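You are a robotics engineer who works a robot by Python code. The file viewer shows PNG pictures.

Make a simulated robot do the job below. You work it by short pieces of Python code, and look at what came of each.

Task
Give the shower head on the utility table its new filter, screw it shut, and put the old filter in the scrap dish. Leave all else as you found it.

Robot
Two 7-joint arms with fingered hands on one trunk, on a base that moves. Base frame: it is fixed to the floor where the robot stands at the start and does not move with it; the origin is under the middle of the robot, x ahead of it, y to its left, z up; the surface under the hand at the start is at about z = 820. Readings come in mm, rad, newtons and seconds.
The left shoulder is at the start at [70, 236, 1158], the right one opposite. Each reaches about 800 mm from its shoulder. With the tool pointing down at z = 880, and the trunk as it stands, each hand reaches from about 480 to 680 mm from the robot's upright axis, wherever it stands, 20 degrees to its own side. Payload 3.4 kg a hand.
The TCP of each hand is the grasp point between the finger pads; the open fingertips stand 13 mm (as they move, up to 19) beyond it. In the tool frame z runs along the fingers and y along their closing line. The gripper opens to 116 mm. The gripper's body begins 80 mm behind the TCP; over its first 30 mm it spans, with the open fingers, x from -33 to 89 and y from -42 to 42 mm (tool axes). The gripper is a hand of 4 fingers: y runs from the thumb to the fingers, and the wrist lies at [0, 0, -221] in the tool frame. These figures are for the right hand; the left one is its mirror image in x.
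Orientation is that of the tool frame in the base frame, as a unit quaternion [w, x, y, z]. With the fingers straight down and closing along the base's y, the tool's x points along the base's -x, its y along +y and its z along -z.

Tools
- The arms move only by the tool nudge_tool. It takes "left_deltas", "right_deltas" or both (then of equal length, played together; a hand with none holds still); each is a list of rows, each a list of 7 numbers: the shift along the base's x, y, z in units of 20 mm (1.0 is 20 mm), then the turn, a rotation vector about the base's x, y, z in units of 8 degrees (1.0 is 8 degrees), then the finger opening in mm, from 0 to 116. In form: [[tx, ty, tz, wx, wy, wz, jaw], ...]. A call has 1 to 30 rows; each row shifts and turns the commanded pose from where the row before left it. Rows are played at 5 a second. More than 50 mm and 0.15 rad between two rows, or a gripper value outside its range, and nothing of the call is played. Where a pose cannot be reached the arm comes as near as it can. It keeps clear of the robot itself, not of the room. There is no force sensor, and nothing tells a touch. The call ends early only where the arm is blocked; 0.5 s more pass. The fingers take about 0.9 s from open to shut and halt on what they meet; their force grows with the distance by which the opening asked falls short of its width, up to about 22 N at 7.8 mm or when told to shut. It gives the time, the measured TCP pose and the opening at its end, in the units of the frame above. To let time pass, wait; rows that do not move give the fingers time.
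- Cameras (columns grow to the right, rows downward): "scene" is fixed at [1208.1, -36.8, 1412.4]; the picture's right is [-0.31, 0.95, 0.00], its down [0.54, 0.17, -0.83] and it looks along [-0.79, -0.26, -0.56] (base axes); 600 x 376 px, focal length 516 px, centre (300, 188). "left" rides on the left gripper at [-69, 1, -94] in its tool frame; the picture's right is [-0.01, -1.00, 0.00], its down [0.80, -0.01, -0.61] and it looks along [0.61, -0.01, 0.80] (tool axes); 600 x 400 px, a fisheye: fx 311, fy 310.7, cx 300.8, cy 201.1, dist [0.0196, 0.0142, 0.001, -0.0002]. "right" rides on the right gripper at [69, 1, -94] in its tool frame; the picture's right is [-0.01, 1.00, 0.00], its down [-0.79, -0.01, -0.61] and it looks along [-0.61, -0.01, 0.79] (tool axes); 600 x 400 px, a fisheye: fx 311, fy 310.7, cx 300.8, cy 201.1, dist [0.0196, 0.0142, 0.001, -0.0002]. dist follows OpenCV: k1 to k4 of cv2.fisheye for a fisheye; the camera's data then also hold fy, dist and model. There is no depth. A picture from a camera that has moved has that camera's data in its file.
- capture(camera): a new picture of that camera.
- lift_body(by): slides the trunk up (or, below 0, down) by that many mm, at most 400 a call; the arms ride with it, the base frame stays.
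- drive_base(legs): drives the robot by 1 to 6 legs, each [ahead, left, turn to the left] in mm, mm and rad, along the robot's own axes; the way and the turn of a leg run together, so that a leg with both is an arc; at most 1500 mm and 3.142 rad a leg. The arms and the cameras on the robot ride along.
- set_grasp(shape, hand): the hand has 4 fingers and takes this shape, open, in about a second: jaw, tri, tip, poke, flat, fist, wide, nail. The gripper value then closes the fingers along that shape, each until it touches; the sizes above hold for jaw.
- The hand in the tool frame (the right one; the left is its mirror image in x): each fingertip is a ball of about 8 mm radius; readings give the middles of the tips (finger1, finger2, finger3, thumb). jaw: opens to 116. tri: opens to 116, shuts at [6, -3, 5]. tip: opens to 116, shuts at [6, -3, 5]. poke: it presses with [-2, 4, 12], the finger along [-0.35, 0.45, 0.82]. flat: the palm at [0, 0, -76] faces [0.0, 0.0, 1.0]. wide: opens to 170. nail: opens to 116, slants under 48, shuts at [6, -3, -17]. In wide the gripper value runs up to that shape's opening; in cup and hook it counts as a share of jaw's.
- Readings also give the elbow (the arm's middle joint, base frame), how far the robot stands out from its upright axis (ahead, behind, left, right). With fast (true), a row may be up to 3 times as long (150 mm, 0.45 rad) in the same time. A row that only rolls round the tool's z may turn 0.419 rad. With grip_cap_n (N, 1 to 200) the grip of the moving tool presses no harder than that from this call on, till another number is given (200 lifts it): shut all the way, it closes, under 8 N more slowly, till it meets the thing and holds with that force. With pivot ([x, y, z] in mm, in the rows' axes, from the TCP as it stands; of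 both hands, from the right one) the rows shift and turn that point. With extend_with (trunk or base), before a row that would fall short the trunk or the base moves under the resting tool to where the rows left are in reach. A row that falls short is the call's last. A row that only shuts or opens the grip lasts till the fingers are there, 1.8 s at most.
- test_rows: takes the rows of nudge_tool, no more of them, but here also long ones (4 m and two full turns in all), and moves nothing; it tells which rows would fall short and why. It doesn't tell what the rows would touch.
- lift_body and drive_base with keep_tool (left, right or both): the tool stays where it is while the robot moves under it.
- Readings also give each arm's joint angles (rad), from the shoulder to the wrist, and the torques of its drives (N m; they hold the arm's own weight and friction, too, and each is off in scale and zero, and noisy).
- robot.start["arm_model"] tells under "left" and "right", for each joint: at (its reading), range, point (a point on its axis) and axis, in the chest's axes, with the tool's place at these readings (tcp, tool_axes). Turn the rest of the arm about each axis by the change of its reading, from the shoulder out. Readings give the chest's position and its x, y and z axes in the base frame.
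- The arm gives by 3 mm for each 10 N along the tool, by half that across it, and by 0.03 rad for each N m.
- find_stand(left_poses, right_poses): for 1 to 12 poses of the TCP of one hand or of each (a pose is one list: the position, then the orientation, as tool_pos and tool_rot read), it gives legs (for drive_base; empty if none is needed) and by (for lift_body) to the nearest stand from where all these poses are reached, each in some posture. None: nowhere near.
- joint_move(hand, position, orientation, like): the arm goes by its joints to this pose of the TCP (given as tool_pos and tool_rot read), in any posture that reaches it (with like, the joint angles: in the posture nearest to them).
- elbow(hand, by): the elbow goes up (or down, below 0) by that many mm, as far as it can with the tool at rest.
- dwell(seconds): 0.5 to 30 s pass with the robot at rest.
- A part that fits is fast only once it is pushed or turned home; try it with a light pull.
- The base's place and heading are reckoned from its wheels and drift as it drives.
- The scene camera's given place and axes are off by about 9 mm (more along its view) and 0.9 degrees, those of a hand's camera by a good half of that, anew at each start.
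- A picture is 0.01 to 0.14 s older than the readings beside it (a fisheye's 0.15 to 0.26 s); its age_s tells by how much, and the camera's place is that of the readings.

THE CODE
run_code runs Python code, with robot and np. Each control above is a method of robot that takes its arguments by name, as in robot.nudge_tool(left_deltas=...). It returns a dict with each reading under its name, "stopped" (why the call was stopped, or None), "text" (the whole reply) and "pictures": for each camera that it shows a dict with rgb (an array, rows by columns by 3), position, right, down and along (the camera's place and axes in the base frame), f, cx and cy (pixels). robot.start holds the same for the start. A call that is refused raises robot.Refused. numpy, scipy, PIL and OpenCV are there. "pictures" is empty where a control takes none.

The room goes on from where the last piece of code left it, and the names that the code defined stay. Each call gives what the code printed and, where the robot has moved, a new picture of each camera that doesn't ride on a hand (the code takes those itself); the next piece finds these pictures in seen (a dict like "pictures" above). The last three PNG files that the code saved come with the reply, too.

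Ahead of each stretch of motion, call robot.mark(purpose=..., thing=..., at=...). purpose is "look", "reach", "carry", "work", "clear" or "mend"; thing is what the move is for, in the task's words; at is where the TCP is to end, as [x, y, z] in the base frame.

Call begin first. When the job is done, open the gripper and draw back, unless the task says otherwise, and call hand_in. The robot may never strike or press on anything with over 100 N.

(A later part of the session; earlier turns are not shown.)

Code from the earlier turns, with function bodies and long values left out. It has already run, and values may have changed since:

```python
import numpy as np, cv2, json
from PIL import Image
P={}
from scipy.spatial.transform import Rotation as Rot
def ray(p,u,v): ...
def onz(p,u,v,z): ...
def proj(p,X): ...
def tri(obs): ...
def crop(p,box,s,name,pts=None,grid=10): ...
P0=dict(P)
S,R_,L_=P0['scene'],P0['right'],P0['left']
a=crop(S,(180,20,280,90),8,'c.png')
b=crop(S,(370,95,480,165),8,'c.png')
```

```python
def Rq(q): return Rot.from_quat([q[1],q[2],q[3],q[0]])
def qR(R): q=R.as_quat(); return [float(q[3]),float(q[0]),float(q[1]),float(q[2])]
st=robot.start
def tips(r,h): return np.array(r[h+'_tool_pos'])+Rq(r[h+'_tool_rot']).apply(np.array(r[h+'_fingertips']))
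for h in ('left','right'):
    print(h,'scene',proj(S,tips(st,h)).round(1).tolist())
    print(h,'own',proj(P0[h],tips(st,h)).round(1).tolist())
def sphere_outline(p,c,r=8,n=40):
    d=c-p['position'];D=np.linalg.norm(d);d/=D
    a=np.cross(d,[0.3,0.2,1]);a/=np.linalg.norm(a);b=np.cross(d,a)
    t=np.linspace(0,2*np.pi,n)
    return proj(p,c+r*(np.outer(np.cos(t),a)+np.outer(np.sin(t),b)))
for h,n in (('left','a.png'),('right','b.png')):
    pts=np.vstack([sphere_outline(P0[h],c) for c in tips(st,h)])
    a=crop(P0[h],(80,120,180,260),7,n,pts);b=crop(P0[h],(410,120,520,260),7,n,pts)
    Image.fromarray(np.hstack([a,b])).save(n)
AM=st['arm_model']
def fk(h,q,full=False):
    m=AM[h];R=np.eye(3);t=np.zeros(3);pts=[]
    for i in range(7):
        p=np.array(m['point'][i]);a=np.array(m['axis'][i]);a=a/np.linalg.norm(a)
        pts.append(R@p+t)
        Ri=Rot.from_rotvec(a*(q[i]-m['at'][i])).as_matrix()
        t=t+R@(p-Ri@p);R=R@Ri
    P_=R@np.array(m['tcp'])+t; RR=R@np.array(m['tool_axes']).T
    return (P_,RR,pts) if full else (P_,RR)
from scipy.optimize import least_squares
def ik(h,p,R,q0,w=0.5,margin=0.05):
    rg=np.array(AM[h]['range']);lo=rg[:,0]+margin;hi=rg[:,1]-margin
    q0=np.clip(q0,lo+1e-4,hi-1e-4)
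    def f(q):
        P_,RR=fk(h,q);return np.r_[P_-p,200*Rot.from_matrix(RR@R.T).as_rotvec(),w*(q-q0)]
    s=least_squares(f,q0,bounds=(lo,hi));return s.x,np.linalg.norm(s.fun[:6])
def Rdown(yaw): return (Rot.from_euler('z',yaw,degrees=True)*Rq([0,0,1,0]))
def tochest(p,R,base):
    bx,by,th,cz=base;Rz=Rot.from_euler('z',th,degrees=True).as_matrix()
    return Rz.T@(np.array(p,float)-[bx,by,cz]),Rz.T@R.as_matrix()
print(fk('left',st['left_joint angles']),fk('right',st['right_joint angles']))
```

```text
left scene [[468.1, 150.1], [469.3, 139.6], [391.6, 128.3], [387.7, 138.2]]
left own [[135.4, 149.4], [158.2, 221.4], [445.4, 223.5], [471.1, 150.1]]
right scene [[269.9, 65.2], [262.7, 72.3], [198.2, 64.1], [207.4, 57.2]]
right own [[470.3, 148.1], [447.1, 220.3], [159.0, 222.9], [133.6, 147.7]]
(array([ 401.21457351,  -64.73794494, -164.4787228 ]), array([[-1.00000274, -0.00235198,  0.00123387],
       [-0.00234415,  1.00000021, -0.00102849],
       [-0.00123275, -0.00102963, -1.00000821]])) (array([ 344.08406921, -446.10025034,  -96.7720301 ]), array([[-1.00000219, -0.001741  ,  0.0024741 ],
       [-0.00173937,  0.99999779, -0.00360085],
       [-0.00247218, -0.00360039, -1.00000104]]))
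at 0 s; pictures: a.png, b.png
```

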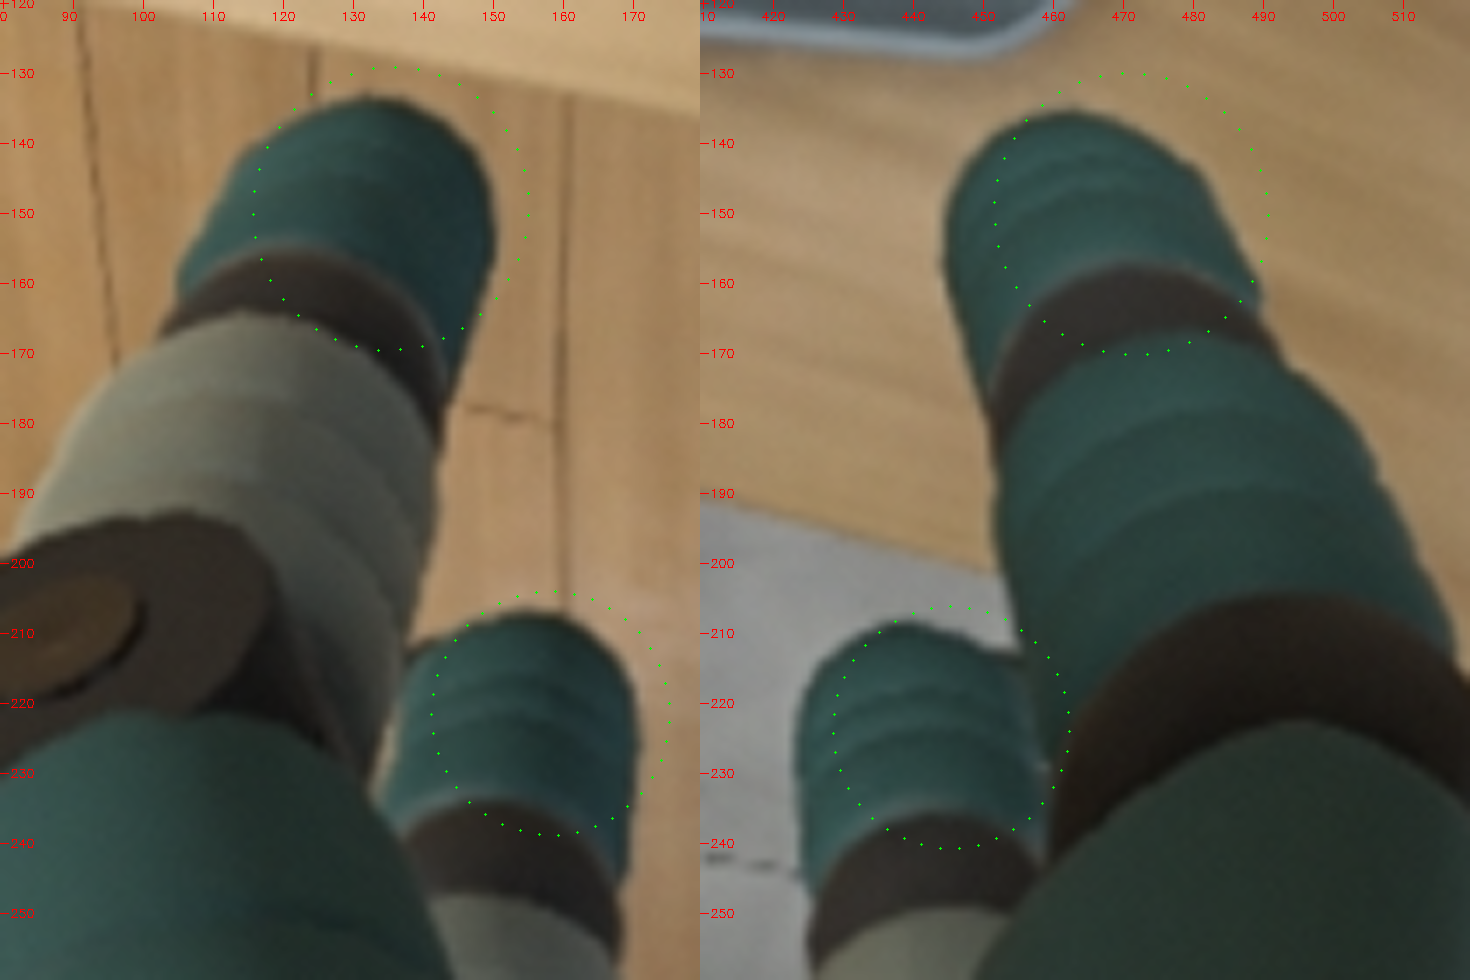

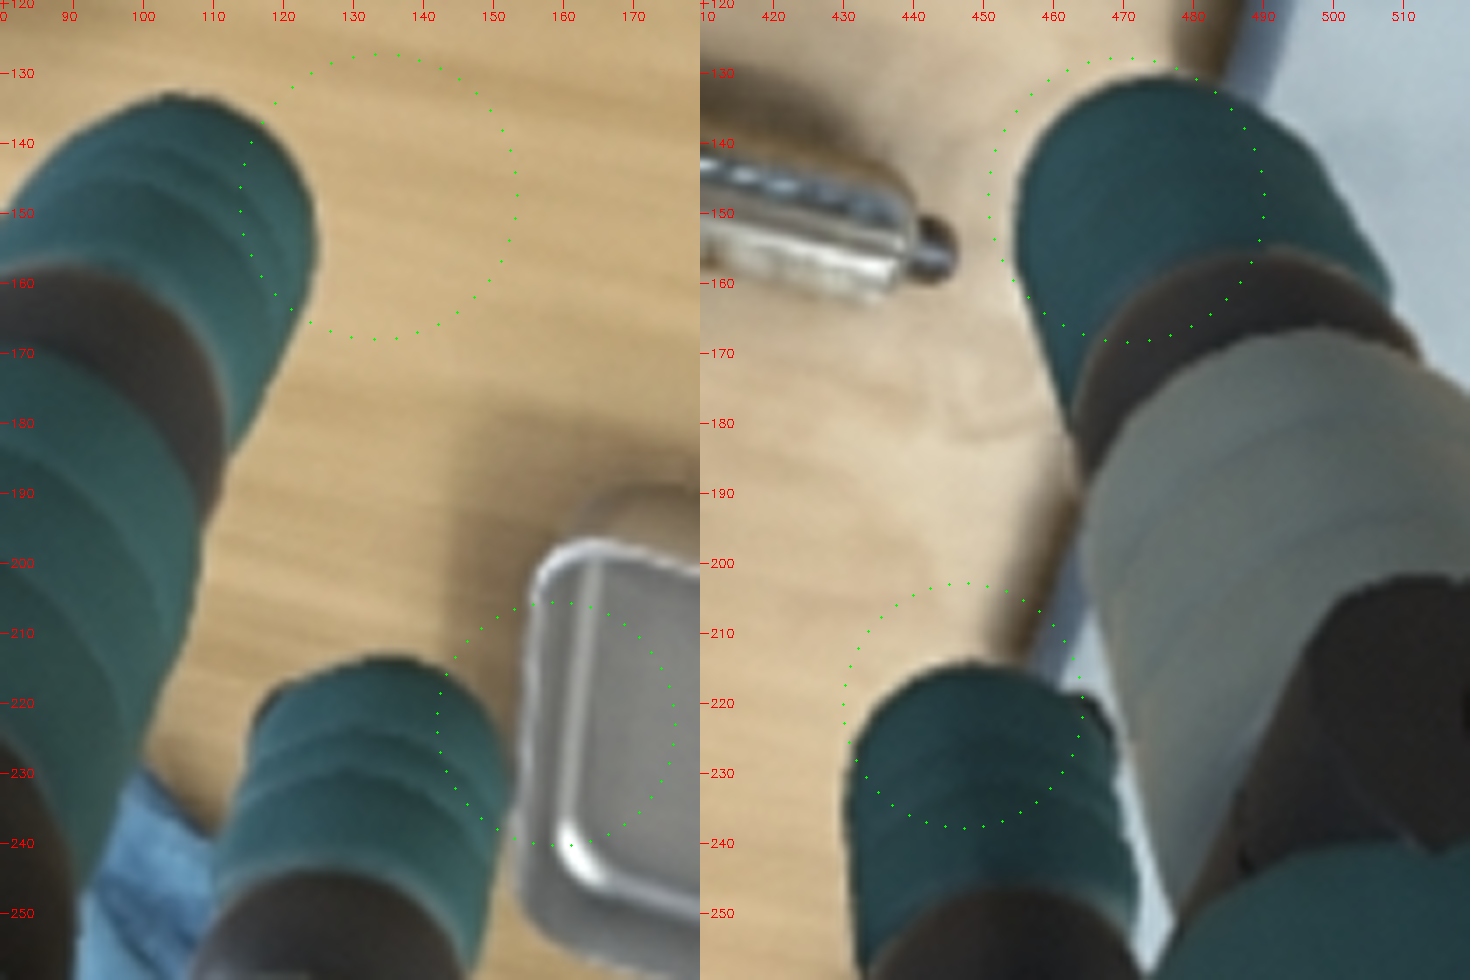

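```python
def adj(p,d):
    # d: shift in camera axes (mm), rotation in camera axes (deg)
    B=np.c_[p['right'],p['down'],p['along']]
    u,_,vt=np.linalg.svd(B);B=u@vt
    B2=B@Rot.from_rotvec(np.radians(d[3:6])).as_matrix()
    q=dict(p);q['position']=p['position']+B@np.array(d[:3]);q['right'],q['down'],q['along']=B2.T;return q
tipobs={'left':[(1,150.5,133.0),(1,170.8,206.5),(-1,423.0,208.2),(-1,444.0,135.0)],'right':[(-1,454.3,130.3),(-1,430,213.7),(1,152.3,213.0),(1,125,132.7)]}
sceneobs=[('right',0,266.3,69.3),('right',1,259.0,76.2),('right',2,195.8,68.3),('right',3,205,61.3),('left',0,462,153),('left',3,383,141)]
common=[[('scene',221.7,163.8),('right',288.7,136.5)],[('scene',221.7,166.5),('right',288.7,133.0)],
 [('scene',300.3,206),('right',445,155.5),('left',528,62)],
 [('scene',127,186.5),('right',158.5,199)],[('scene',169.5,211),('right',262,230)],[('scene',120,240.5),('right',243,277)],[('scene',77.5,212),('right',155.5,252)],
 [('scene',337.5,192.3),('left',461,123.5),('right',497.5,101)],[('scene',446.3,210.8),('left',232,114)]]
sig=[.4,.4,1.2,1.2,1.2,1.2,1.2,1.5,1.5]
edgeobs=[('scene',0,60),('scene',170,113),('scene',600,254),('left',0,105),('left',200,143),('left',355,176),('left',530,225),('right',480,0),('right',600,81)]
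def tipres(C,sh):
    r=[]
    for h in ('left','right'):
        for c,(s,u,v) in zip(tips(st,h),tipobs[h]):
            o=sphere_outline(C[h],c+np.array([0,0,sh[0]]),8+sh[1],120)
            r+=[((o[:,0].max() if s>0 else o[:,0].min())-u)/1.0,(o[:,1].min()-v)/1.0]
    return r
def res(x):
    C={'scene':adj(S,x[0:6]),'left':adj(L_,x[6:12]),'right':adj(R_,x[12:18])}
    r=list(x[0:6]/[6,6,12,.6,.6,.6])+list(x[6:12]/[3,3,7,.4,.4,.4])+list(x[12:18]/[3,3,7,.4,.4,.4])+list(x[18:20]/[2,1])
    r+=tipres(C,x[18:20])
    for h,i,u,v in sceneobs: r+=list((proj(C['scene'],tips(st,h)[i]+[0,0,x[18]])[0]-[u,v])/.6)
    for ob,s in zip(common,sig):
        X,_=tri([(C[c],u,v) for c,u,v in ob])
        for c,u,v in ob: r+=list((proj(C[c],X)[0]-[u,v])/s)
    return np.array(r)
s=least_squares(res,np.zeros(20),diff_step=None,x_scale=1.0)
print(s.x.round(2).reshape(-1)[:18].reshape(3,6),s.x[18:],s.cost);print(s.fun.round(1))
CAL={'scene':s.x[0:6],'left':s.x[6:12],'right':s.x[12:18]};SH=s.x[18:20]
C={c:adj(P0[c],CAL[c]) for c in CAL}
for ob in common: print(tri([(C[c],u,v) for c,u,v in ob])[0].round(1))
for c,u,v in edgeobs: print(c,onz(C[c],u,v,820).round())
```

```text
[[ 5.830e+00 -6.500e-01 -9.260e+00  3.300e-01  4.000e-02  1.600e-01]
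 [ 2.760e+00  1.000e-02 -3.080e+00  8.000e-02 -4.000e-02 -2.100e-01]
 [ 5.640e+00 -2.590e+00  1.123e+01  1.400e-01 -4.000e-02 -1.800e-01]] [ 1.02587687 -0.46088169] 14.718320930175592
[ 1.  -0.1 -0.8  0.5  0.1  0.3  0.9  0.  -0.4  0.2 -0.1 -0.5  1.9 -0.9
  1.6  0.4 -0.1 -0.5  0.5 -0.5  0.3  0.2  0.1 -0.4 -0.6  1.2  0.7 -0.7
 -0.2  0.4  0.3 -0.6  0.6  1.6 -0.4 -1.3  0.3  0.   0.6  0.3 -0.4  0.2
 -0.5  0.5  0.5 -0.2 -0.1  0.6 -0.2 -0.   0.3 -0.1  0.2  0.  -0.4  0.2
  0.3 -0.6 -0.7 -0.2 -0.5 -1.  -0.8 -0.5  1.2 -0.7  0.3  0.1 -0.3  0.2
  0.4  0.2 -0.4  0.2 -0.5 -0.4  0.6 -0.4  0.1 -0.3 -0.6 -0.1 -0.7  0.2
 -0.2  0.  -0.4  0.1]
[ 411.3 -457.1  875.2]
[ 410.8 -457.6  868.4]
[ 449.  -276.8  837.4]
[ 504.5 -625.4  846.3]
[ 555.2 -497.4  848.4]
[ 655.2 -536.3  846.7]
[ 605.5 -664.6  844.9]
[ 377.  -222.   833.4]
[378.1 -10.  834.6]
scene [  -47. -1478.   820.]
scene [ 135. -742.  820.]
scene [404. 256. 820.]
left [411. 290. 820.]
left [343.  29. 820.]
left [ 305. -128.  820.]
left [ 234. -396.  820.]
right [ 269. -260.  820.]
right [327. -41. 820.]
at 0 s; pictures: none, as the robot has not moved
```

```python
def circ(c,r,n=72):
    t=np.linspace(0,2*np.pi,n,endpoint=False);return np.array(c,float)+r*np.c_[np.cos(t),np.sin(t),0*t]
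H=np.array([411,-457.5]);hd=np.array([38.2,180.7]);hd/=np.linalg.norm(hd)
M=np.vstack([circ([*H,867],39.5),circ([*H,848],39.5),circ([*H,821],32),circ([*H,868.4],30),np.array([[*(H+hd*t),836] for t in range(40,186,5)])])
a=crop(C['scene'],(190,140,320,225),10,'a.png',proj(C['scene'],M))
crop(C['right'],(235,75,460,185),6,'b.png',proj(C['right'],M))
for z in (835,838,841):
    a=onz(C['scene'],361.5,334,z);b=onz(C['scene'],403.5,338,z);print('filter',z,(a+b)/2,np.linalg.norm(a-b), onz(C['scene'],382.7,329.3,z+12))
qL0=np.array(st['left_joint angles']);qR0=np.array(st['right_joint angles'])
e=np.array([np.cos(np.radians(-14)),np.sin(np.radians(-14))]);l=np.array([-e[1],e[0]])
tests=[('left',[*(H+hd*135),840],78),('left',[*(H+hd*135),930],78),('left',[712,-70,850],30),('left',[712,-70,930],30),('left',[*H,865],30),('left',[*H,940],30),
       ('right',[*H,860],0),('right',[*H,960],0),('right',[580,-580,850],0),('right',[580,-580,920],0),('right',[400,-600,835],0)]
for fw in (0,40,70):
  for lat in (-280,-330,-380):
   for cz in (1158,1220):
    b=e*fw+l*lat;out=[]
    for h,p,yaw in tests:
        pp,RR=tochest(p,Rdown(yaw),(b[0],b[1],-14,cz))
        q,err=ik(h,pp,RR,qL0 if h=='left' else qR0,w=0.05);out.append(int(err))
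    print(fw,lat,cz,b.round(),out)
```

```text
filter 835 [711.1079761  -70.22261405 835.        ] 59.021379069641796 [709.58145047 -71.15206751 847.        ]
filter 838 [713.69105845 -70.0105     838.        ] 58.717743296173666 [712.22682256 -70.93061482 850.        ]
filter 841 [716.2741408  -69.79838594 841.        ] 58.414107522705564 [714.87219465 -70.70916213 853.        ]
0 -280 1158 [ -68. -272.] [0, 0, 56, 51, 0, 0, 84, 58, 155, 133, 39]
0 -280 1220 [ -68. -272.] [0, 0, 64, 54, 0, 0, 111, 71, 181, 152, 70]
0 -330 1158 [ -80. -320.] [0, 0, 65, 60, 0, 0, 113, 86, 174, 153, 59]
0 -330 1220 [ -80. -320.] [0, 0, 73, 63, 0, 0, 139, 100, 201, 172, 90]
0 -380 1158 [ -92. -369.] [0, 0, 76, 71, 0, 0, 144, 117, 197, 175, 82]
0 -380 1220 [ -92. -369.] [0, 0, 85, 74, 0, 0, 170, 132, 223, 194, 112]
40 -280 1158 [ -29. -281.] [0, 0, 29, 25, 0, 0, 69, 43, 130, 108, 19]
40 -280 1220 [ -29. -281.] [0, 0, 38, 28, 0, 0, 96, 56, 157, 127, 51]
40 -330 1158 [ -41. -330.] [0, 0, 39, 34, 0, 0, 99, 73, 150, 129, 40]
40 -330 1220 [ -41. -330.] [0, 0, 47, 37, 0, 0, 126, 87, 177, 147, 72]
40 -380 1158 [ -53. -378.] [0, 0, 50, 46, 0, 0, 131, 104, 174, 152, 65]
40 -380 1220 [ -53. -378.] [0, 0, 59, 49, 0, 0, 157, 119, 200, 171, 96]
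70 -280 1158 [   0. -289.] [0, 0, 10, 5, 0, 0, 59, 33, 112, 90, 5]
70 -280 1220 [   0. -289.] [0, 0, 18, 8, 0, 0, 87, 47, 139, 109, 38]
70 -330 1158 [ -12. -337.] [0, 0, 19, 15, 0, 0, 90, 64, 133, 112, 28]
70 -330 1220 [ -12. -337.] [0, 0, 28, 18, 0, 0, 117, 78, 160, 130, 60]
70 -380 1158 [ -24. -386.] [0, 0, 32, 27, 0, 0, 123, 96, 157, 136, 54]
70 -380 1220 [ -24. -386.] [0, 0, 40, 30, 0, 0, 149, 110, 184, 154, 85]
at 0 s; pictures: a.png, b.png
```

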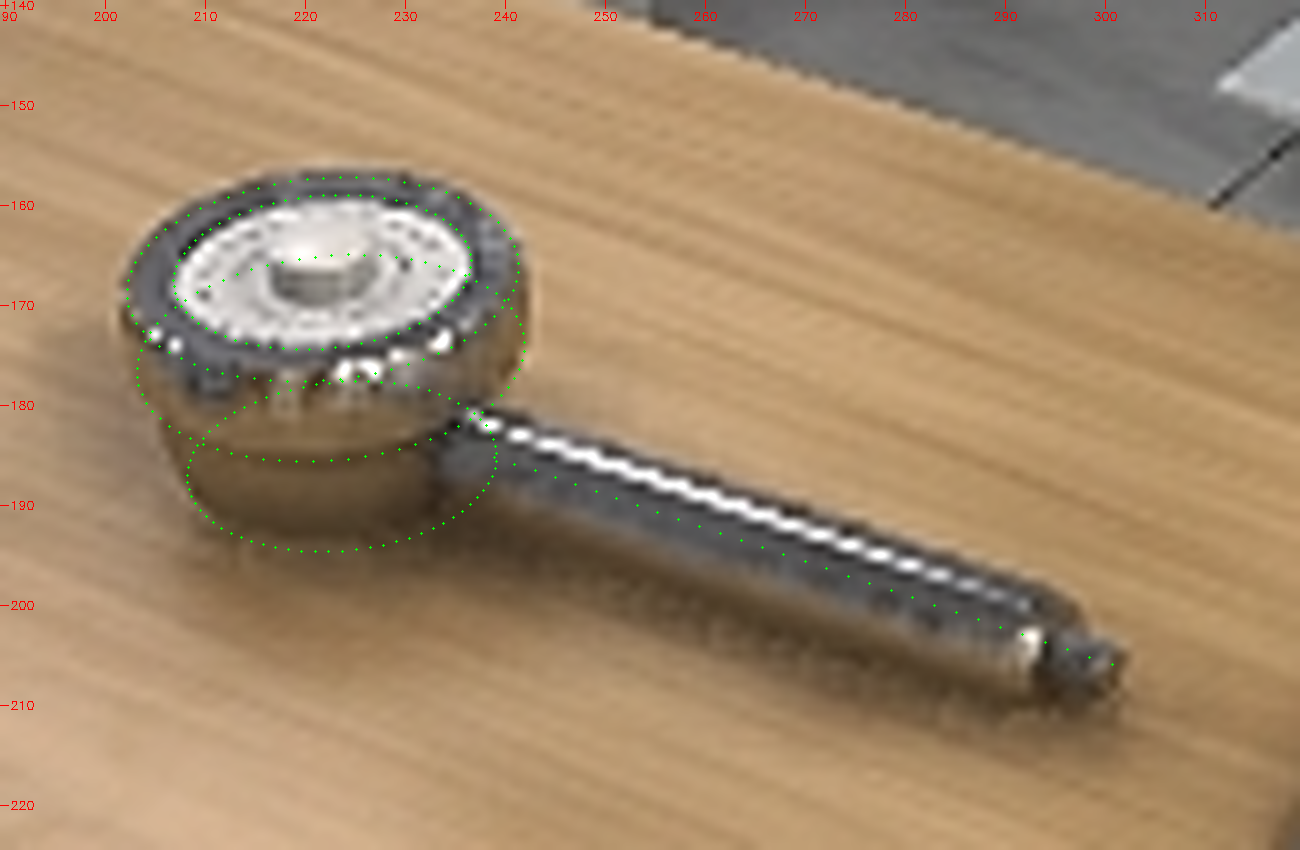

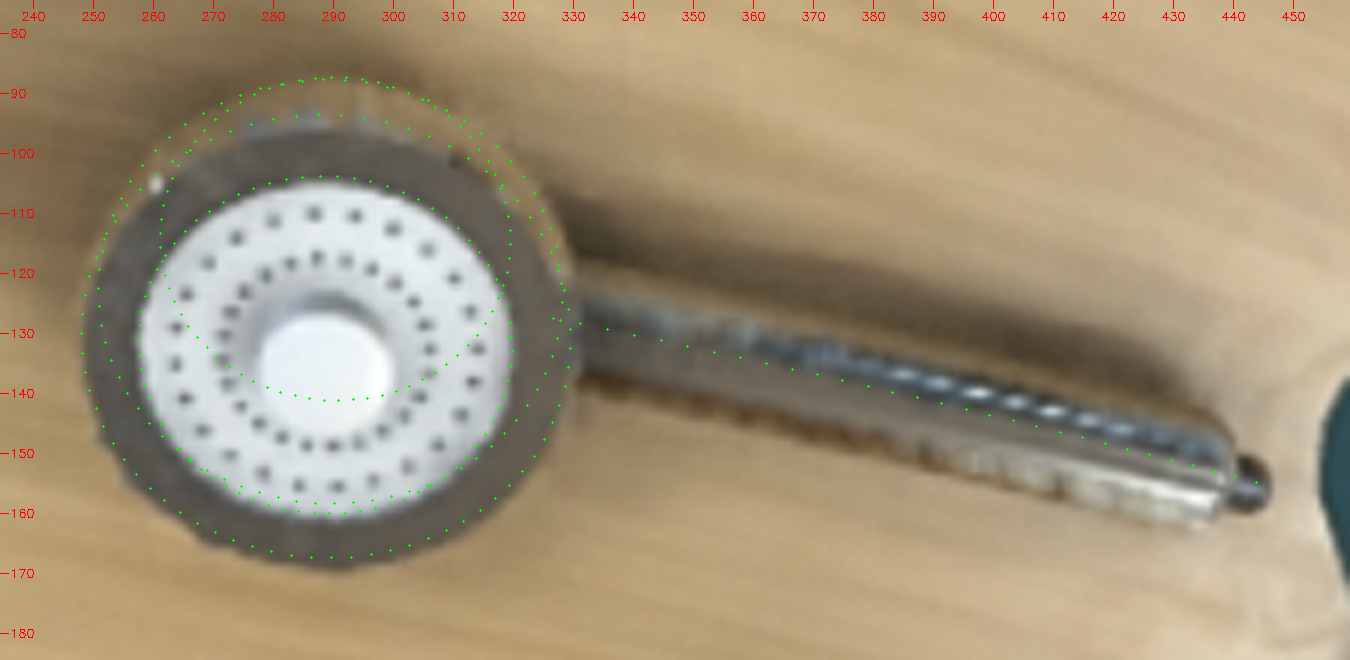

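```python
rng=np.random.default_rng(0)
def ikm(h,p,R,n=8):
    rg=np.array(AM[h]['range']);out=[]
    for i in range(n):
        q0=rg[:,0]+(rg[:,1]-rg[:,0])*(0.2+0.6*rng.random(7))
        out.append(ik(h,p,R,q0,w=0.02))
    return sorted(out,key=lambda t:t[1])
b=e*90+l*-330
for h,p,yaw in tests:
    pp,RR=tochest(p,Rdown(yaw),(b[0],b[1],-14,1190))
    print(h,np.round(p),pp.round())
    for q,err in ikm(h,pp,RR,8)[:5]: print('   ',q.round(2),round(err,1),fk(h,q,True)[2][3].round())
def pose(p,yaw): return [*map(float,p),*qR(Rdown(yaw))]
print(robot.find_stand(left_poses=[pose(p,y) for h,p,y in tests if h=='left'],right_poses=[pose(p,y) for h,p,y in tests if h=='right']))
```

```text
left [ 439. -325.  840.] [ 415.  120. -350.]
    [ 0.76  0.59 -1.05  1.87 -2.19  1.74  1.08] 0.0 [ 244.  371. -164.]
    [ 0.91  0.65 -1.22  1.87  1.06 -1.64 -1.99] 0.0 [ 258.  382. -136.]
    [ 0.79  0.61 -1.09  1.87 -2.17  1.72  1.1 ] 0.0 [ 247.  374. -158.]
    [ 0.88  0.64 -1.19  1.87 -2.1   1.66  1.14] 0.0 [ 256.  380. -142.]
    [ 0.58  0.48 -0.83  1.87 -2.37  1.88  0.96] 0.0 [ 222.  345. -201.]
left [ 439. -325.  930.] [ 415.  120. -260.]
    [ 0.97  0.62 -1.03  1.96  1.17 -1.89 -1.96] 0.0 [ 272.  376. -122.]
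    [-1.1   2.52  0.94  2.01 -1.35  1.09  1.24] 9.3 [285. 380.  91.]
    [-1.1   2.52  0.94  2.01 -1.35  1.09  1.24] 9.3 [285. 380.  91.]
    [ 0.03 -0.35 -0.27  2.16  2.7   1.96  0.05] 68.3 [ 103.  136. -253.]
    [ 1.46 -0.35  2.48  0.08  0.62  1.91  0.34] 142.5 [326. 161. -51.]
left [712 -70 850] [ 618.  434. -340.]
    [ 1.3   0.43 -1.02  0.2  -2.05  1.37 -1.06] 11.0 [321. 329. -56.]
    [ 1.35  0.44 -1.55  0.2  -1.54  1.32 -1.05] 11.0 [321. 329. -56.]
    [ 1.29  0.25  0.94  0.2   2.3   1.39 -1.22] 11.0 [321. 329. -56.]
    [ 1.35  0.44 -1.52  0.2   1.57 -1.33  2.09] 11.1 [321. 329. -56.]
    [ 1.28  0.41 -0.78  0.2   0.86 -1.39  2.07] 11.1 [321. 329. -56.]
left [712 -70 930] [ 618.  434. -260.]
    [ 1.44  0.43 -1.03  0.2  -2.07  1.54 -1.06] 3.8 [326. 330. -18.]
    [ 1.45  0.44 -1.1   0.2  -2.    1.53 -1.06] 3.8 [326. 330. -18.]
    [ 1.46  0.44 -1.25  0.2  -1.86  1.52 -1.05] 3.8 [326. 330. -18.]
    [ 1.57  0.26  2.28  0.2   0.87  1.43 -1.22] 3.8 [326. 330. -18.]
    [ 1.44  0.43 -1.01  0.2   1.05 -1.54  2.08] 3.9 [326. 330. -18.]
left [ 411. -458.  865.] [ 419.  -14. -325.]
    [ 1.62  0.18 -1.95  1.59 -1.52  1.2   0.59] 0.0 [342. 260.   4.]
    [ 0.28 -0.35 -0.5   1.64 -0.18 -1.96  2.83] 25.2 [ 161.  131. -235.]
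    [ 0.28 -0.35 -0.5   1.64 -0.18 -1.96  2.83] 25.2 [ 161.  131. -235.]
    [ 0.28 -0.35 -0.5   1.64 -0.18 -1.96  2.83] 25.2 [ 161.  131. -235.]
    [ 0.19 -0.35 -0.55  1.73  2.81  1.96 -0.34] 35.7 [ 140.  129. -242.]
left [ 411. -458.  940.] [ 419.  -14. -250.]
    [ 1.81  0.2  -1.91  1.65 -1.35  1.27  0.57] 0.0 [335. 266.  55.]
    [ 1.57  0.25 -1.66  1.65 -1.58  1.49  0.6 ] 0.0 [339. 279.  -3.]
    [ 2.3  -0.14 -2.52  1.59  2.81 -0.84  2.95] 42.5 [283. 185. 161.]
    [ 0.25 -0.35 -0.53  1.84 -0.21 -1.96  2.82] 67.6 [ 154.  130. -238.]
    [ 0.25 -0.35 -0.53  1.84 -0.21 -1.96  2.82] 67.6 [ 154.  130. -238.]
right [ 411. -458.  860.] [ 419.  -14. -330.]
    [ 0.75  0.2  -0.99  1.68  0.76 -1.9  -0.73] 0.0 [ 266. -265. -187.]
    [ 1.28  0.35 -1.58  1.68  1.29 -1.49 -0.48] 0.0 [ 323. -302.  -75.]
    [ 0.67  0.15 -0.9   1.68  0.65 -1.96 -0.8 ] 0.0 [ 253. -252. -202.]
    [ 1.29  0.35 -1.59  1.68 -1.85  1.48  2.67] 0.0 [ 323. -302.  -73.]
    [ 1.52  0.32 -1.85  1.68 -1.65  1.28  2.7 ] 0.0 [ 335. -294.  -20.]
right [ 411. -458.  960.] [ 419.  -14. -230.]
    [ 1.48  0.37 -1.5   1.75 -1.65  1.62  2.7 ] 0.0 [ 332. -306.  -21.]
    [-1.1   2.52  1.08  2.07  1.8  -1.   -0.5 ] 65.2 [ 284. -373.   96.]
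    [ 2.24  0.17 -2.25  2.11 -1.57  0.82 -2.95] 78.4 [ 293. -257.  156.]
    [ 0.15 -0.35 -0.5   2.01  2.81  1.96  1.67] 80.7 [ 131. -127. -245.]
    [ 0.15 -0.35 -0.5   2.01  2.81  1.96  1.67] 80.7 [ 131. -127. -245.]
right [ 580 -580  850] [ 613.  -92. -340.]
    [ 1.42 -0.03 -1.85  0.42 -1.38  1.32  1.78] 0.0 [ 336. -197.  -48.]
    [ 1.27 -0.04 -1.18  0.42 -2.06  1.45  1.76] 0.0 [ 330. -196.  -70.]
    [ 1.15 -0.16 -0.44  0.42  0.34 -1.55 -1.49] 0.0 [ 323. -179.  -85.]
    [ 1.16 -0.14 -0.52  0.42  0.42 -1.54 -1.48] 0.0 [ 324. -181.  -84.]
    [ 1.14 -0.16 -0.42  0.42  0.32 -1.55 -1.5 ] 0.0 [ 323. -178.  -86.]
right [ 580 -580  920] [ 613.  -92. -270.]
    [ 1.13 -0.25 -0.05  0.64 -0.06 -1.79 -1.58] 0.0 [ 319. -165.  -85.]
    [ 1.14 -0.35  0.24  0.64  2.77  1.77  1.47] 0.0 [ 315. -146.  -81.]
    [ 1.45  0.08 -1.5   0.64 -1.69  1.52  1.88] 0.0 [ 341. -228.  -28.]
    [ 1.24 -0.01 -0.8   0.64  0.76 -1.7  -1.35] 0.0 [ 332. -210.  -69.]
    [ 1.42  0.08 -1.39  0.64  1.35 -1.55 -1.27] 0.0 [ 340. -227.  -36.]
right [ 400 -600  835] [ 443. -155. -355.]
    [ 0.85  0.69 -1.11  1.79  1.04 -1.64 -0.86] 0.0 [ 247. -388. -140.]
    [ 0.79  0.67 -1.04  1.79  1.   -1.68 -0.89] 0.0 [ 242. -384. -150.]
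    [ 0.7   0.62 -0.92  1.79  0.92 -1.74 -0.93] 0.0 [ 234. -374. -168.]
    [ 0.44  0.36 -0.55  1.79 -2.58  1.96  1.96] 0.0 [ 201. -316. -225.]
    [ 0.76  0.65 -1.    1.79 -2.17  1.7   2.24] 0.0 [ 239. -381. -156.]
{'stopped': None, 'text': 'legs: None\nby: None', 'legs': None, 'by': None, 'pictures': {}}
at 0 s; pictures: scene
```

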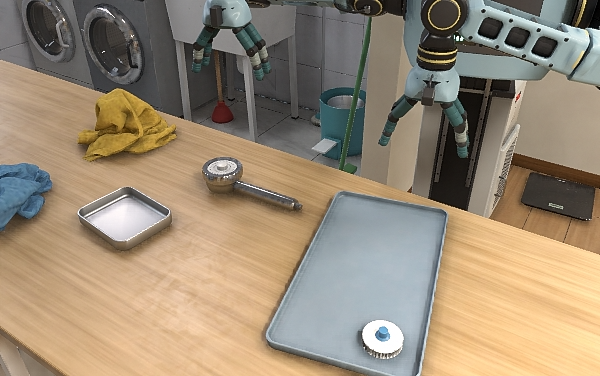

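```python
def show(r):
    if r['legs'] is None: return None
    x=np.array([0.2,2.2]);th=0.001
    for a,b_,t in r['legs']:
        if abs(t)<1e-6: d=np.array([a,b_])
        else: d=np.array([[np.sin(t),-(1-np.cos(t))],[1-np.cos(t),np.sin(t)]])@np.array([a,b_])/t
        x=x+np.array([[np.cos(th),-np.sin(th)],[np.sin(th),np.cos(th)]])@d;th+=t
    return r['legs'],r['by'],x.round(),round(np.degrees(th)),'fw',round(x@e),'lat',round(x@l)
hp=[*(H+hd*135),840]
print(show(robot.find_stand(left_poses=[pose([712,-70,850],30)])))
print(show(robot.find_stand(left_poses=[pose([800,-90,850],30)])))
print(show(robot.find_stand(left_poses=[pose([900,-120,850],30)])))
print(show(robot.find_stand(left_poses=[pose(hp,78),pose([712,-70,850],30),pose([*H,870],30)],right_poses=[pose([*H,860],90)])))
print(show(robot.find_stand(left_poses=[pose(hp,78),pose([712,-70,850],30),pose([*H,870],30)],right_poses=[pose([*H,860],90),pose([555,-565,850],90)])))
print(show(robot.find_stand(left_poses=[pose(hp,78)],right_poses=[pose([*H,860],90),pose([580,-580,850],90)])))
Image.fromarray(L_['rgb'][130:400,180:420]).resize((960,1080),Image.BICUBIC).save('a.png')
for z in (150,200,250,300):
    print(z,[onz(C['left'],u,v,z).round().tolist() for u,v in [(208,145),(216,195),(235,208),(315,210),(343,180),(244,174),(310,175)]])
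```

```text
([[75.0, 75.0, 0.0], [0.0, 0.0, -1.047]], 0.0, array([75., 77.]), -60, 'fw', 54, 'lat', 93)
([[75.0, 75.0, 0.0], [0.0, 0.0, -1.571]], -100.0, array([75., 77.]), -90, 'fw', 54, 'lat', 93)
([[1200.0, -450.0, 0.0]], 0.0, array([1201., -447.]), 0, 'fw', 1273, 'lat', -143)
None
None
([[-75.0, -450.0, 0.0], [0.0, 0.0, 0.262]], -100.0, array([ -74., -448.]), 15, 'fw', 36, 'lat', -453)
150 [[1.0, 247.0, 150.0], [-213.0, 249.0, 150.0], [-275.0, 181.0, 150.0], [-280.0, -132.0, 150.0], [-139.0, -229.0, 150.0], [-118.0, 130.0, 150.0], [-120.0, -108.0, 150.0]]
200 [[27.0, 230.0, 200.0], [-176.0, 232.0, 200.0], [-235.0, 167.0, 200.0], [-240.0, -129.0, 200.0], [-106.0, -220.0, 200.0], [-86.0, 119.0, 200.0], [-88.0, -106.0, 200.0]]
250 [[52.0, 213.0, 250.0], [-140.0, 215.0, 250.0], [-195.0, 154.0, 250.0], [-200.0, -126.0, 250.0], [-73.0, -212.0, 250.0], [-54.0, 108.0, 250.0], [-56.0, -104.0, 250.0]]
300 [[77.0, 196.0, 300.0], [-103.0, 198.0, 300.0], [-155.0, 141.0, 300.0], [-159.0, -122.0, 300.0], [-41.0, -203.0, 300.0], [-23.0, 98.0, 300.0], [-25.0, -102.0, 300.0]]
at 0 s; pictures: scene, a.png
```

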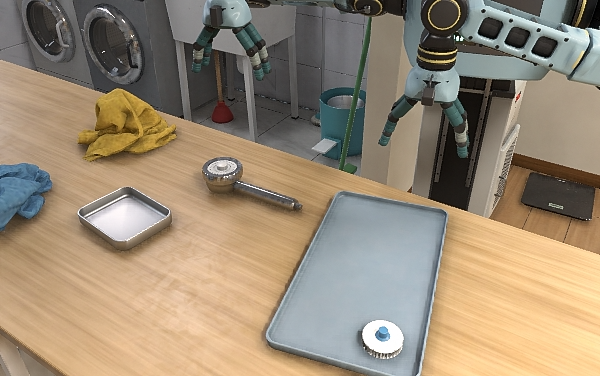

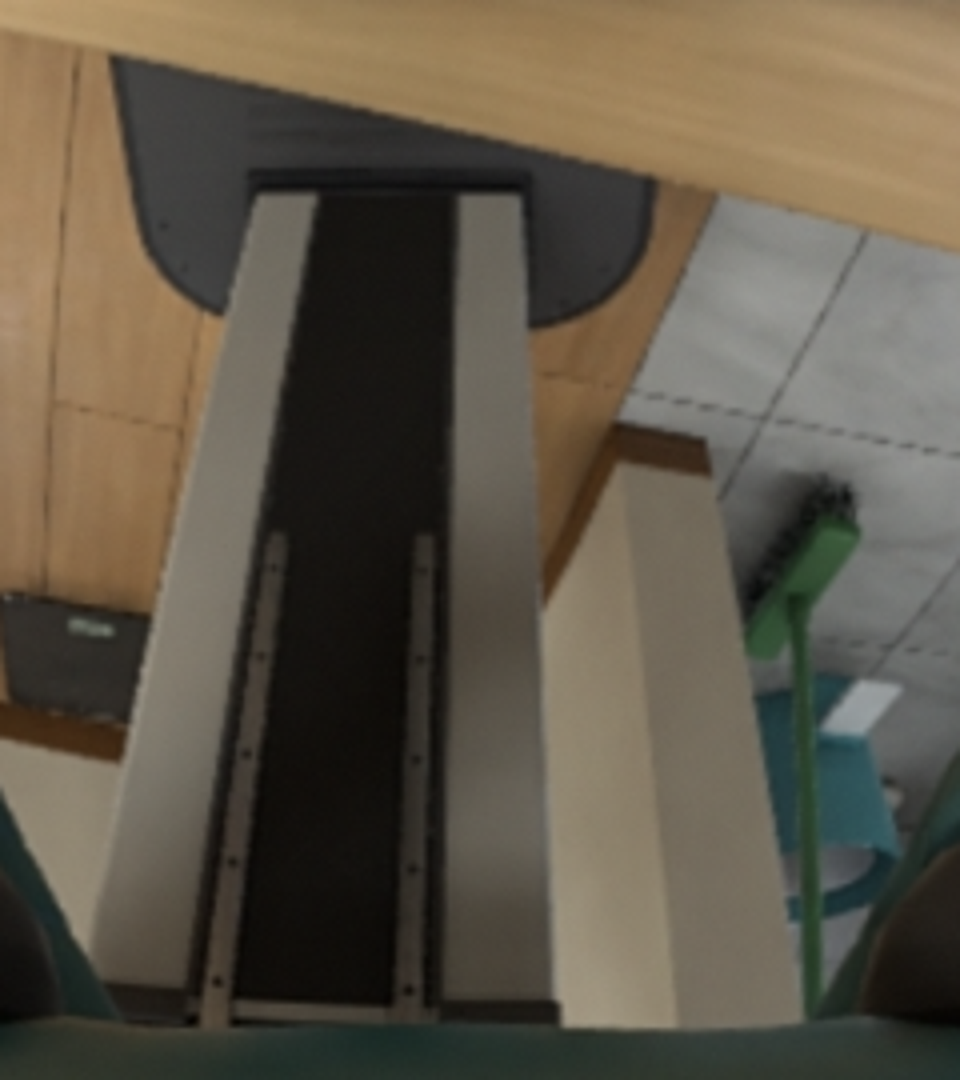

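```python
for uv in [(334,236),(356,240),(316,277),(386,252),(370,290)]: print(uv,onz(C['left'],*uv,0).round())
def Rtilt(yaw,tilt):
    # tilt about the tool's own closing axis (y)
    return Rdown(yaw)*Rot.from_euler('y',tilt,degrees=True)
print(Rtilt(0,10).apply([0,0,1]))
b=e*65+l*-260;BASE=(b[0],b[1],-14,1158);print(b)
qRs=np.array([1.45,0.35,-1.6,1.7,-1.65,1.5,2.0])
for h,p,R in [('left',hp,Rdown(78)),('left',[712,-70,850],Rtilt(0,-12)),('left',[712,-70,900],Rtilt(0,-12)),('left',[712,-70,850],Rtilt(0,0)),('left',[*H,860],Rtilt(-45,-12)),('left',[*H,860],Rtilt(0,-12)),('left',[*H,930],Rtilt(0,-12)),
   ('right',[*H,860],Rdown(0)),('right',[*H,960],Rdown(0)),('right',[*H,860],Rdown(-20)),('right',[560,-570,850],Rdown(0)),('right',[570,-575,850],Rtilt(0,-10)),('right',[400,-600,835],Rdown(0))]:
    pp,RR=tochest(p,R,BASE);q,err=ik(h,pp,RR,qL0 if h=='left' else qRs,w=0.05);print(h,np.round(p),q.round(2),round(err,1))
```

```text
(334, 236) [-562. -241.    0.]
(356, 240) [-589. -353.    0.]
(316, 277) [-879. -168.    0.]
(386, 252) [-679. -526.    0.]
(370, 290) [-1009.  -496.     0.]
[-0.17364818  0.         -0.98480775]
[ 1.69529352e-01 -2.68001812e+02]
left [ 439. -325.  840.] [ 1.05  0.4  -1.27  1.68 -2.04  1.7   1.21] 0.0
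left [712 -70 850] [ 1.3   0.64 -1.35  0.84 -1.86  1.28 -1.13] 0.0
left [712 -70 900] [ 1.38  0.68 -1.33  0.9  -1.86  1.39 -1.11] 0.0
left [712 -70 850] [ 1.39  0.32 -1.36  0.2  -1.77  1.4  -1.45] 10.4
left [ 411. -458.  860.] [ 1.32  0.09 -1.55  1.52 -1.99  1.42 -0.67] 0.0
left [ 411. -458.  860.] [ 1.3  -0.03 -1.54  1.4  -2.05  1.59  0.1 ] 0.0
left [ 411. -458.  930.] [ 1.41 -0.03 -1.45  1.44 -1.95  1.7   0.1 ] 0.0
right [ 411. -458.  860.] [ 1.41  0.56 -1.62  1.76 -1.73  1.47  2.53] 0.0
right [ 411. -458.  960.] [ 1.58  0.58 -1.51  1.79 -1.55  1.63  2.54] 0.0
right [ 411. -458.  860.] [ 1.39  0.56 -1.6   1.76 -1.74  1.48  2.88] 0.0
right [ 560 -570  850] [ 1.41  0.24 -1.58  0.71 -1.63  1.43  1.81] 0.0
right [ 570 -575  850] [ 1.4   0.41 -1.58  1.   -1.72  1.26  1.94] 0.0
right [ 400 -600  835] [ 1.38  0.91 -1.64  1.75 -1.73  1.37  2.19] 0.0
at 0 s; pictures: none, as the robot has not moved
```

```python
t=np.radians(-14)-0.001
A=np.array([[np.sin(t),-(1-np.cos(t))],[1-np.cos(t),np.sin(t)]])/t
ab=np.linalg.solve(A,np.array([-0.5,-270.]));print(ab)
robot.mark(purpose='reach',thing='shower head',at=[376,-436,991])
r=robot.drive_base(legs=[[float(ab[0]),float(ab[1]),float(t)]]);print(r['text'])
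LOG=[]
def snap(cams=('scene','left','right')):
    global r
    out={}
    for c in cams:
        r=robot.capture(camera=c);p=r['pictures'][c];out[c]=p;LOG.append((c,p,{k:v for k,v in r.items() if k not in('pictures','text')}))
    return out
P1=snap()
Image.fromarray(P1['left']['rgb']).resize((1200,800),Image.LANCZOS).save('l.png')
Image.fromarray(P1['right']['rgb']).resize((1200,800),Image.LANCZOS).save('r.png')
print(r.keys())
```

```text
[  32.6242335 -268.7055949]
time: 2.8
left_tool_pos: [376.2, -437.8, 991.8]
left_tool_rot: [-0.001, 0.123, 0.992, 0.001]
left_grip_width: 115.7
left_shape: jaw
left_fingertips: [[-18.3, 66.5, 4.6], [19.1, 66.5, 4.7], [19.0, -65.8, 4.9], [-19.5, -65.9, 4.7]]
left_joint angles: [1.457, 0.045, -1.285, 1.543, -1.696, 1.847, -0.106]
left_joint torques: [12.53, -3.33, 6.54, 1.38, 0.04, -0.24, 0.03]
left_elbow: [386.5, -141.0, 1136.0]
right_tool_pos: [228.1, -793.5, 1058.2]
right_tool_rot: [0.0, 0.121, 0.993, 0.001]
right_grip_width: 116.0
right_shape: jaw
right_fingertips: [[18.3, 65.8, 5.2], [-19.0, 65.9, 5.3], [-19.4, -65.9, 5.3], [19.5, -65.9, 5.3]]
right_joint angles: [-0.642, 1.47, 1.091, 1.962, -1.473, 2.014, 1.904]
right_joint torques: [4.39, 7.38, 5.6, -0.81, -0.1, -0.02, -0.07]
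right_elbow: [-47.9, -790.9, 1149.2]
trunk travel left (down, up): [-665.0, 275.0]
robot x, y, heading: [-0.3, -273.0, -0.248]
stands out: [501.0, 263.0, 296.0, 572.0]
chest position: [3.2, -274.6, 1157.7]
chest axes: [[0.9698, -0.244, -0.0022], [0.244, 0.9698, 0.0014], [0.0018, -0.0019, 1.0]]
dict_keys(['stopped', 'text', 'taken', 'pictures'])
at 3 s; pictures: scene, l.png, r.png
```

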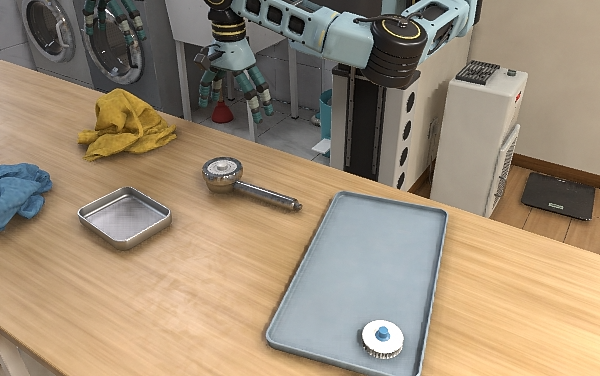

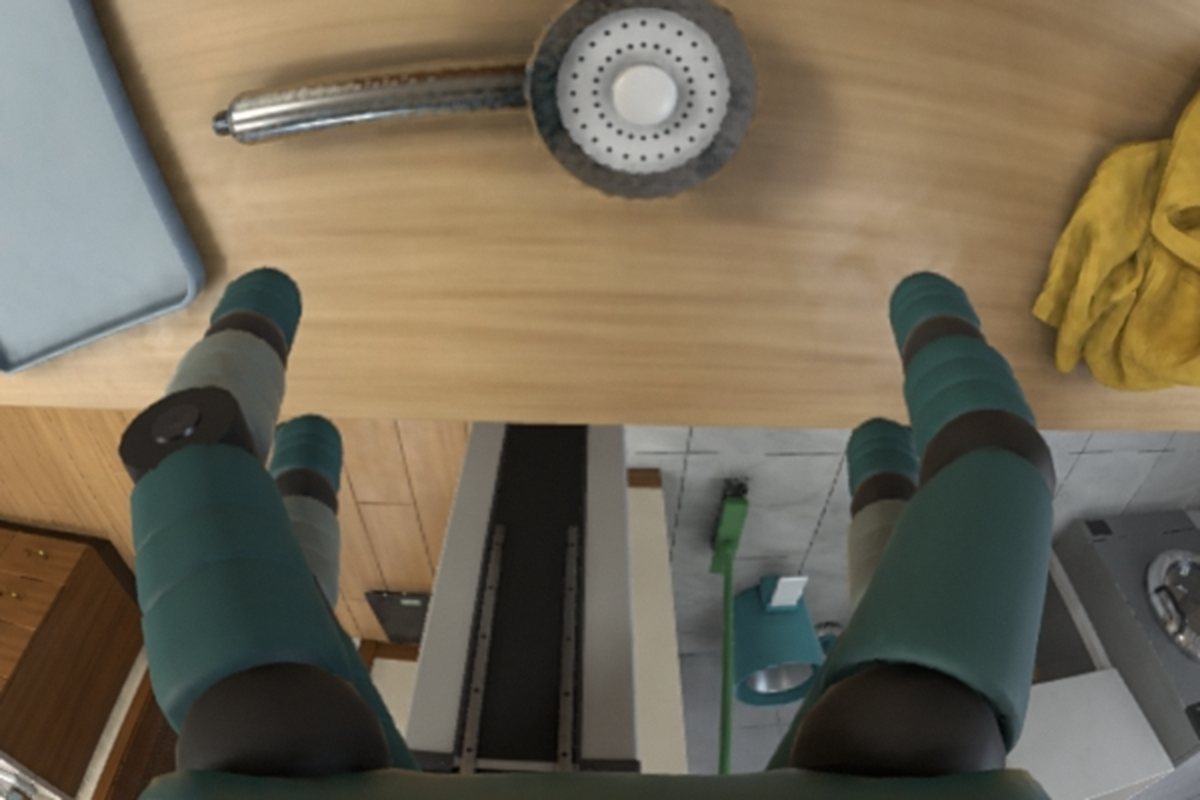

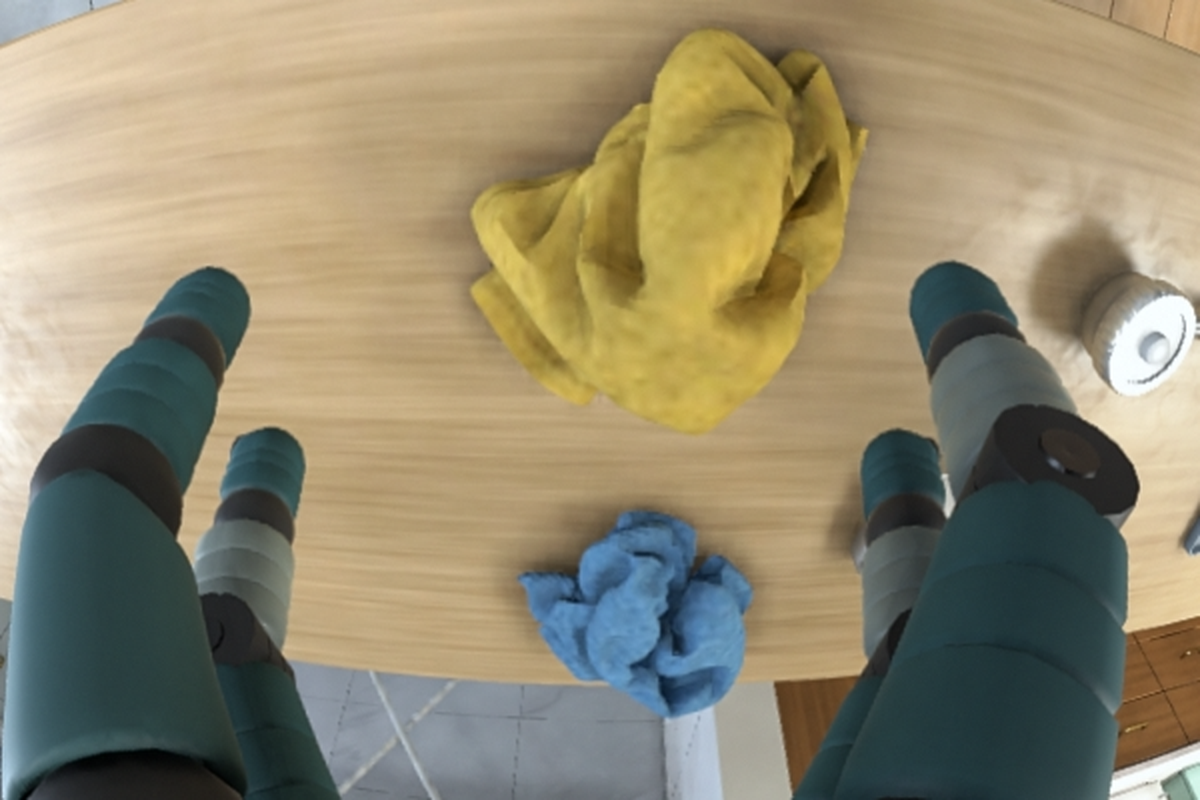

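```python
print(r['text'],r['taken'])
C1={c:adj(P1[c],CAL[c]) for c in CAL}
M=np.vstack([circ([*H,867],40.5),circ([*H,868.4],29.5),circ([*H,875.2],10),np.array([[*(H+hd*t),836] for t in range(40,186,5)])])
crop(C1['left'],(250,0,390,105),9,'a.png',proj(C1['left'],M))
crop(C1['left'],(95,10,275,90),8,'b.png',proj(C1['left'],M))
crop(C1['right'],(530,125,600,205),10,'c.png',proj(C1['right'],M))
```

```text
taken
at 3 s; pictures: a.png, b.png, c.png
```

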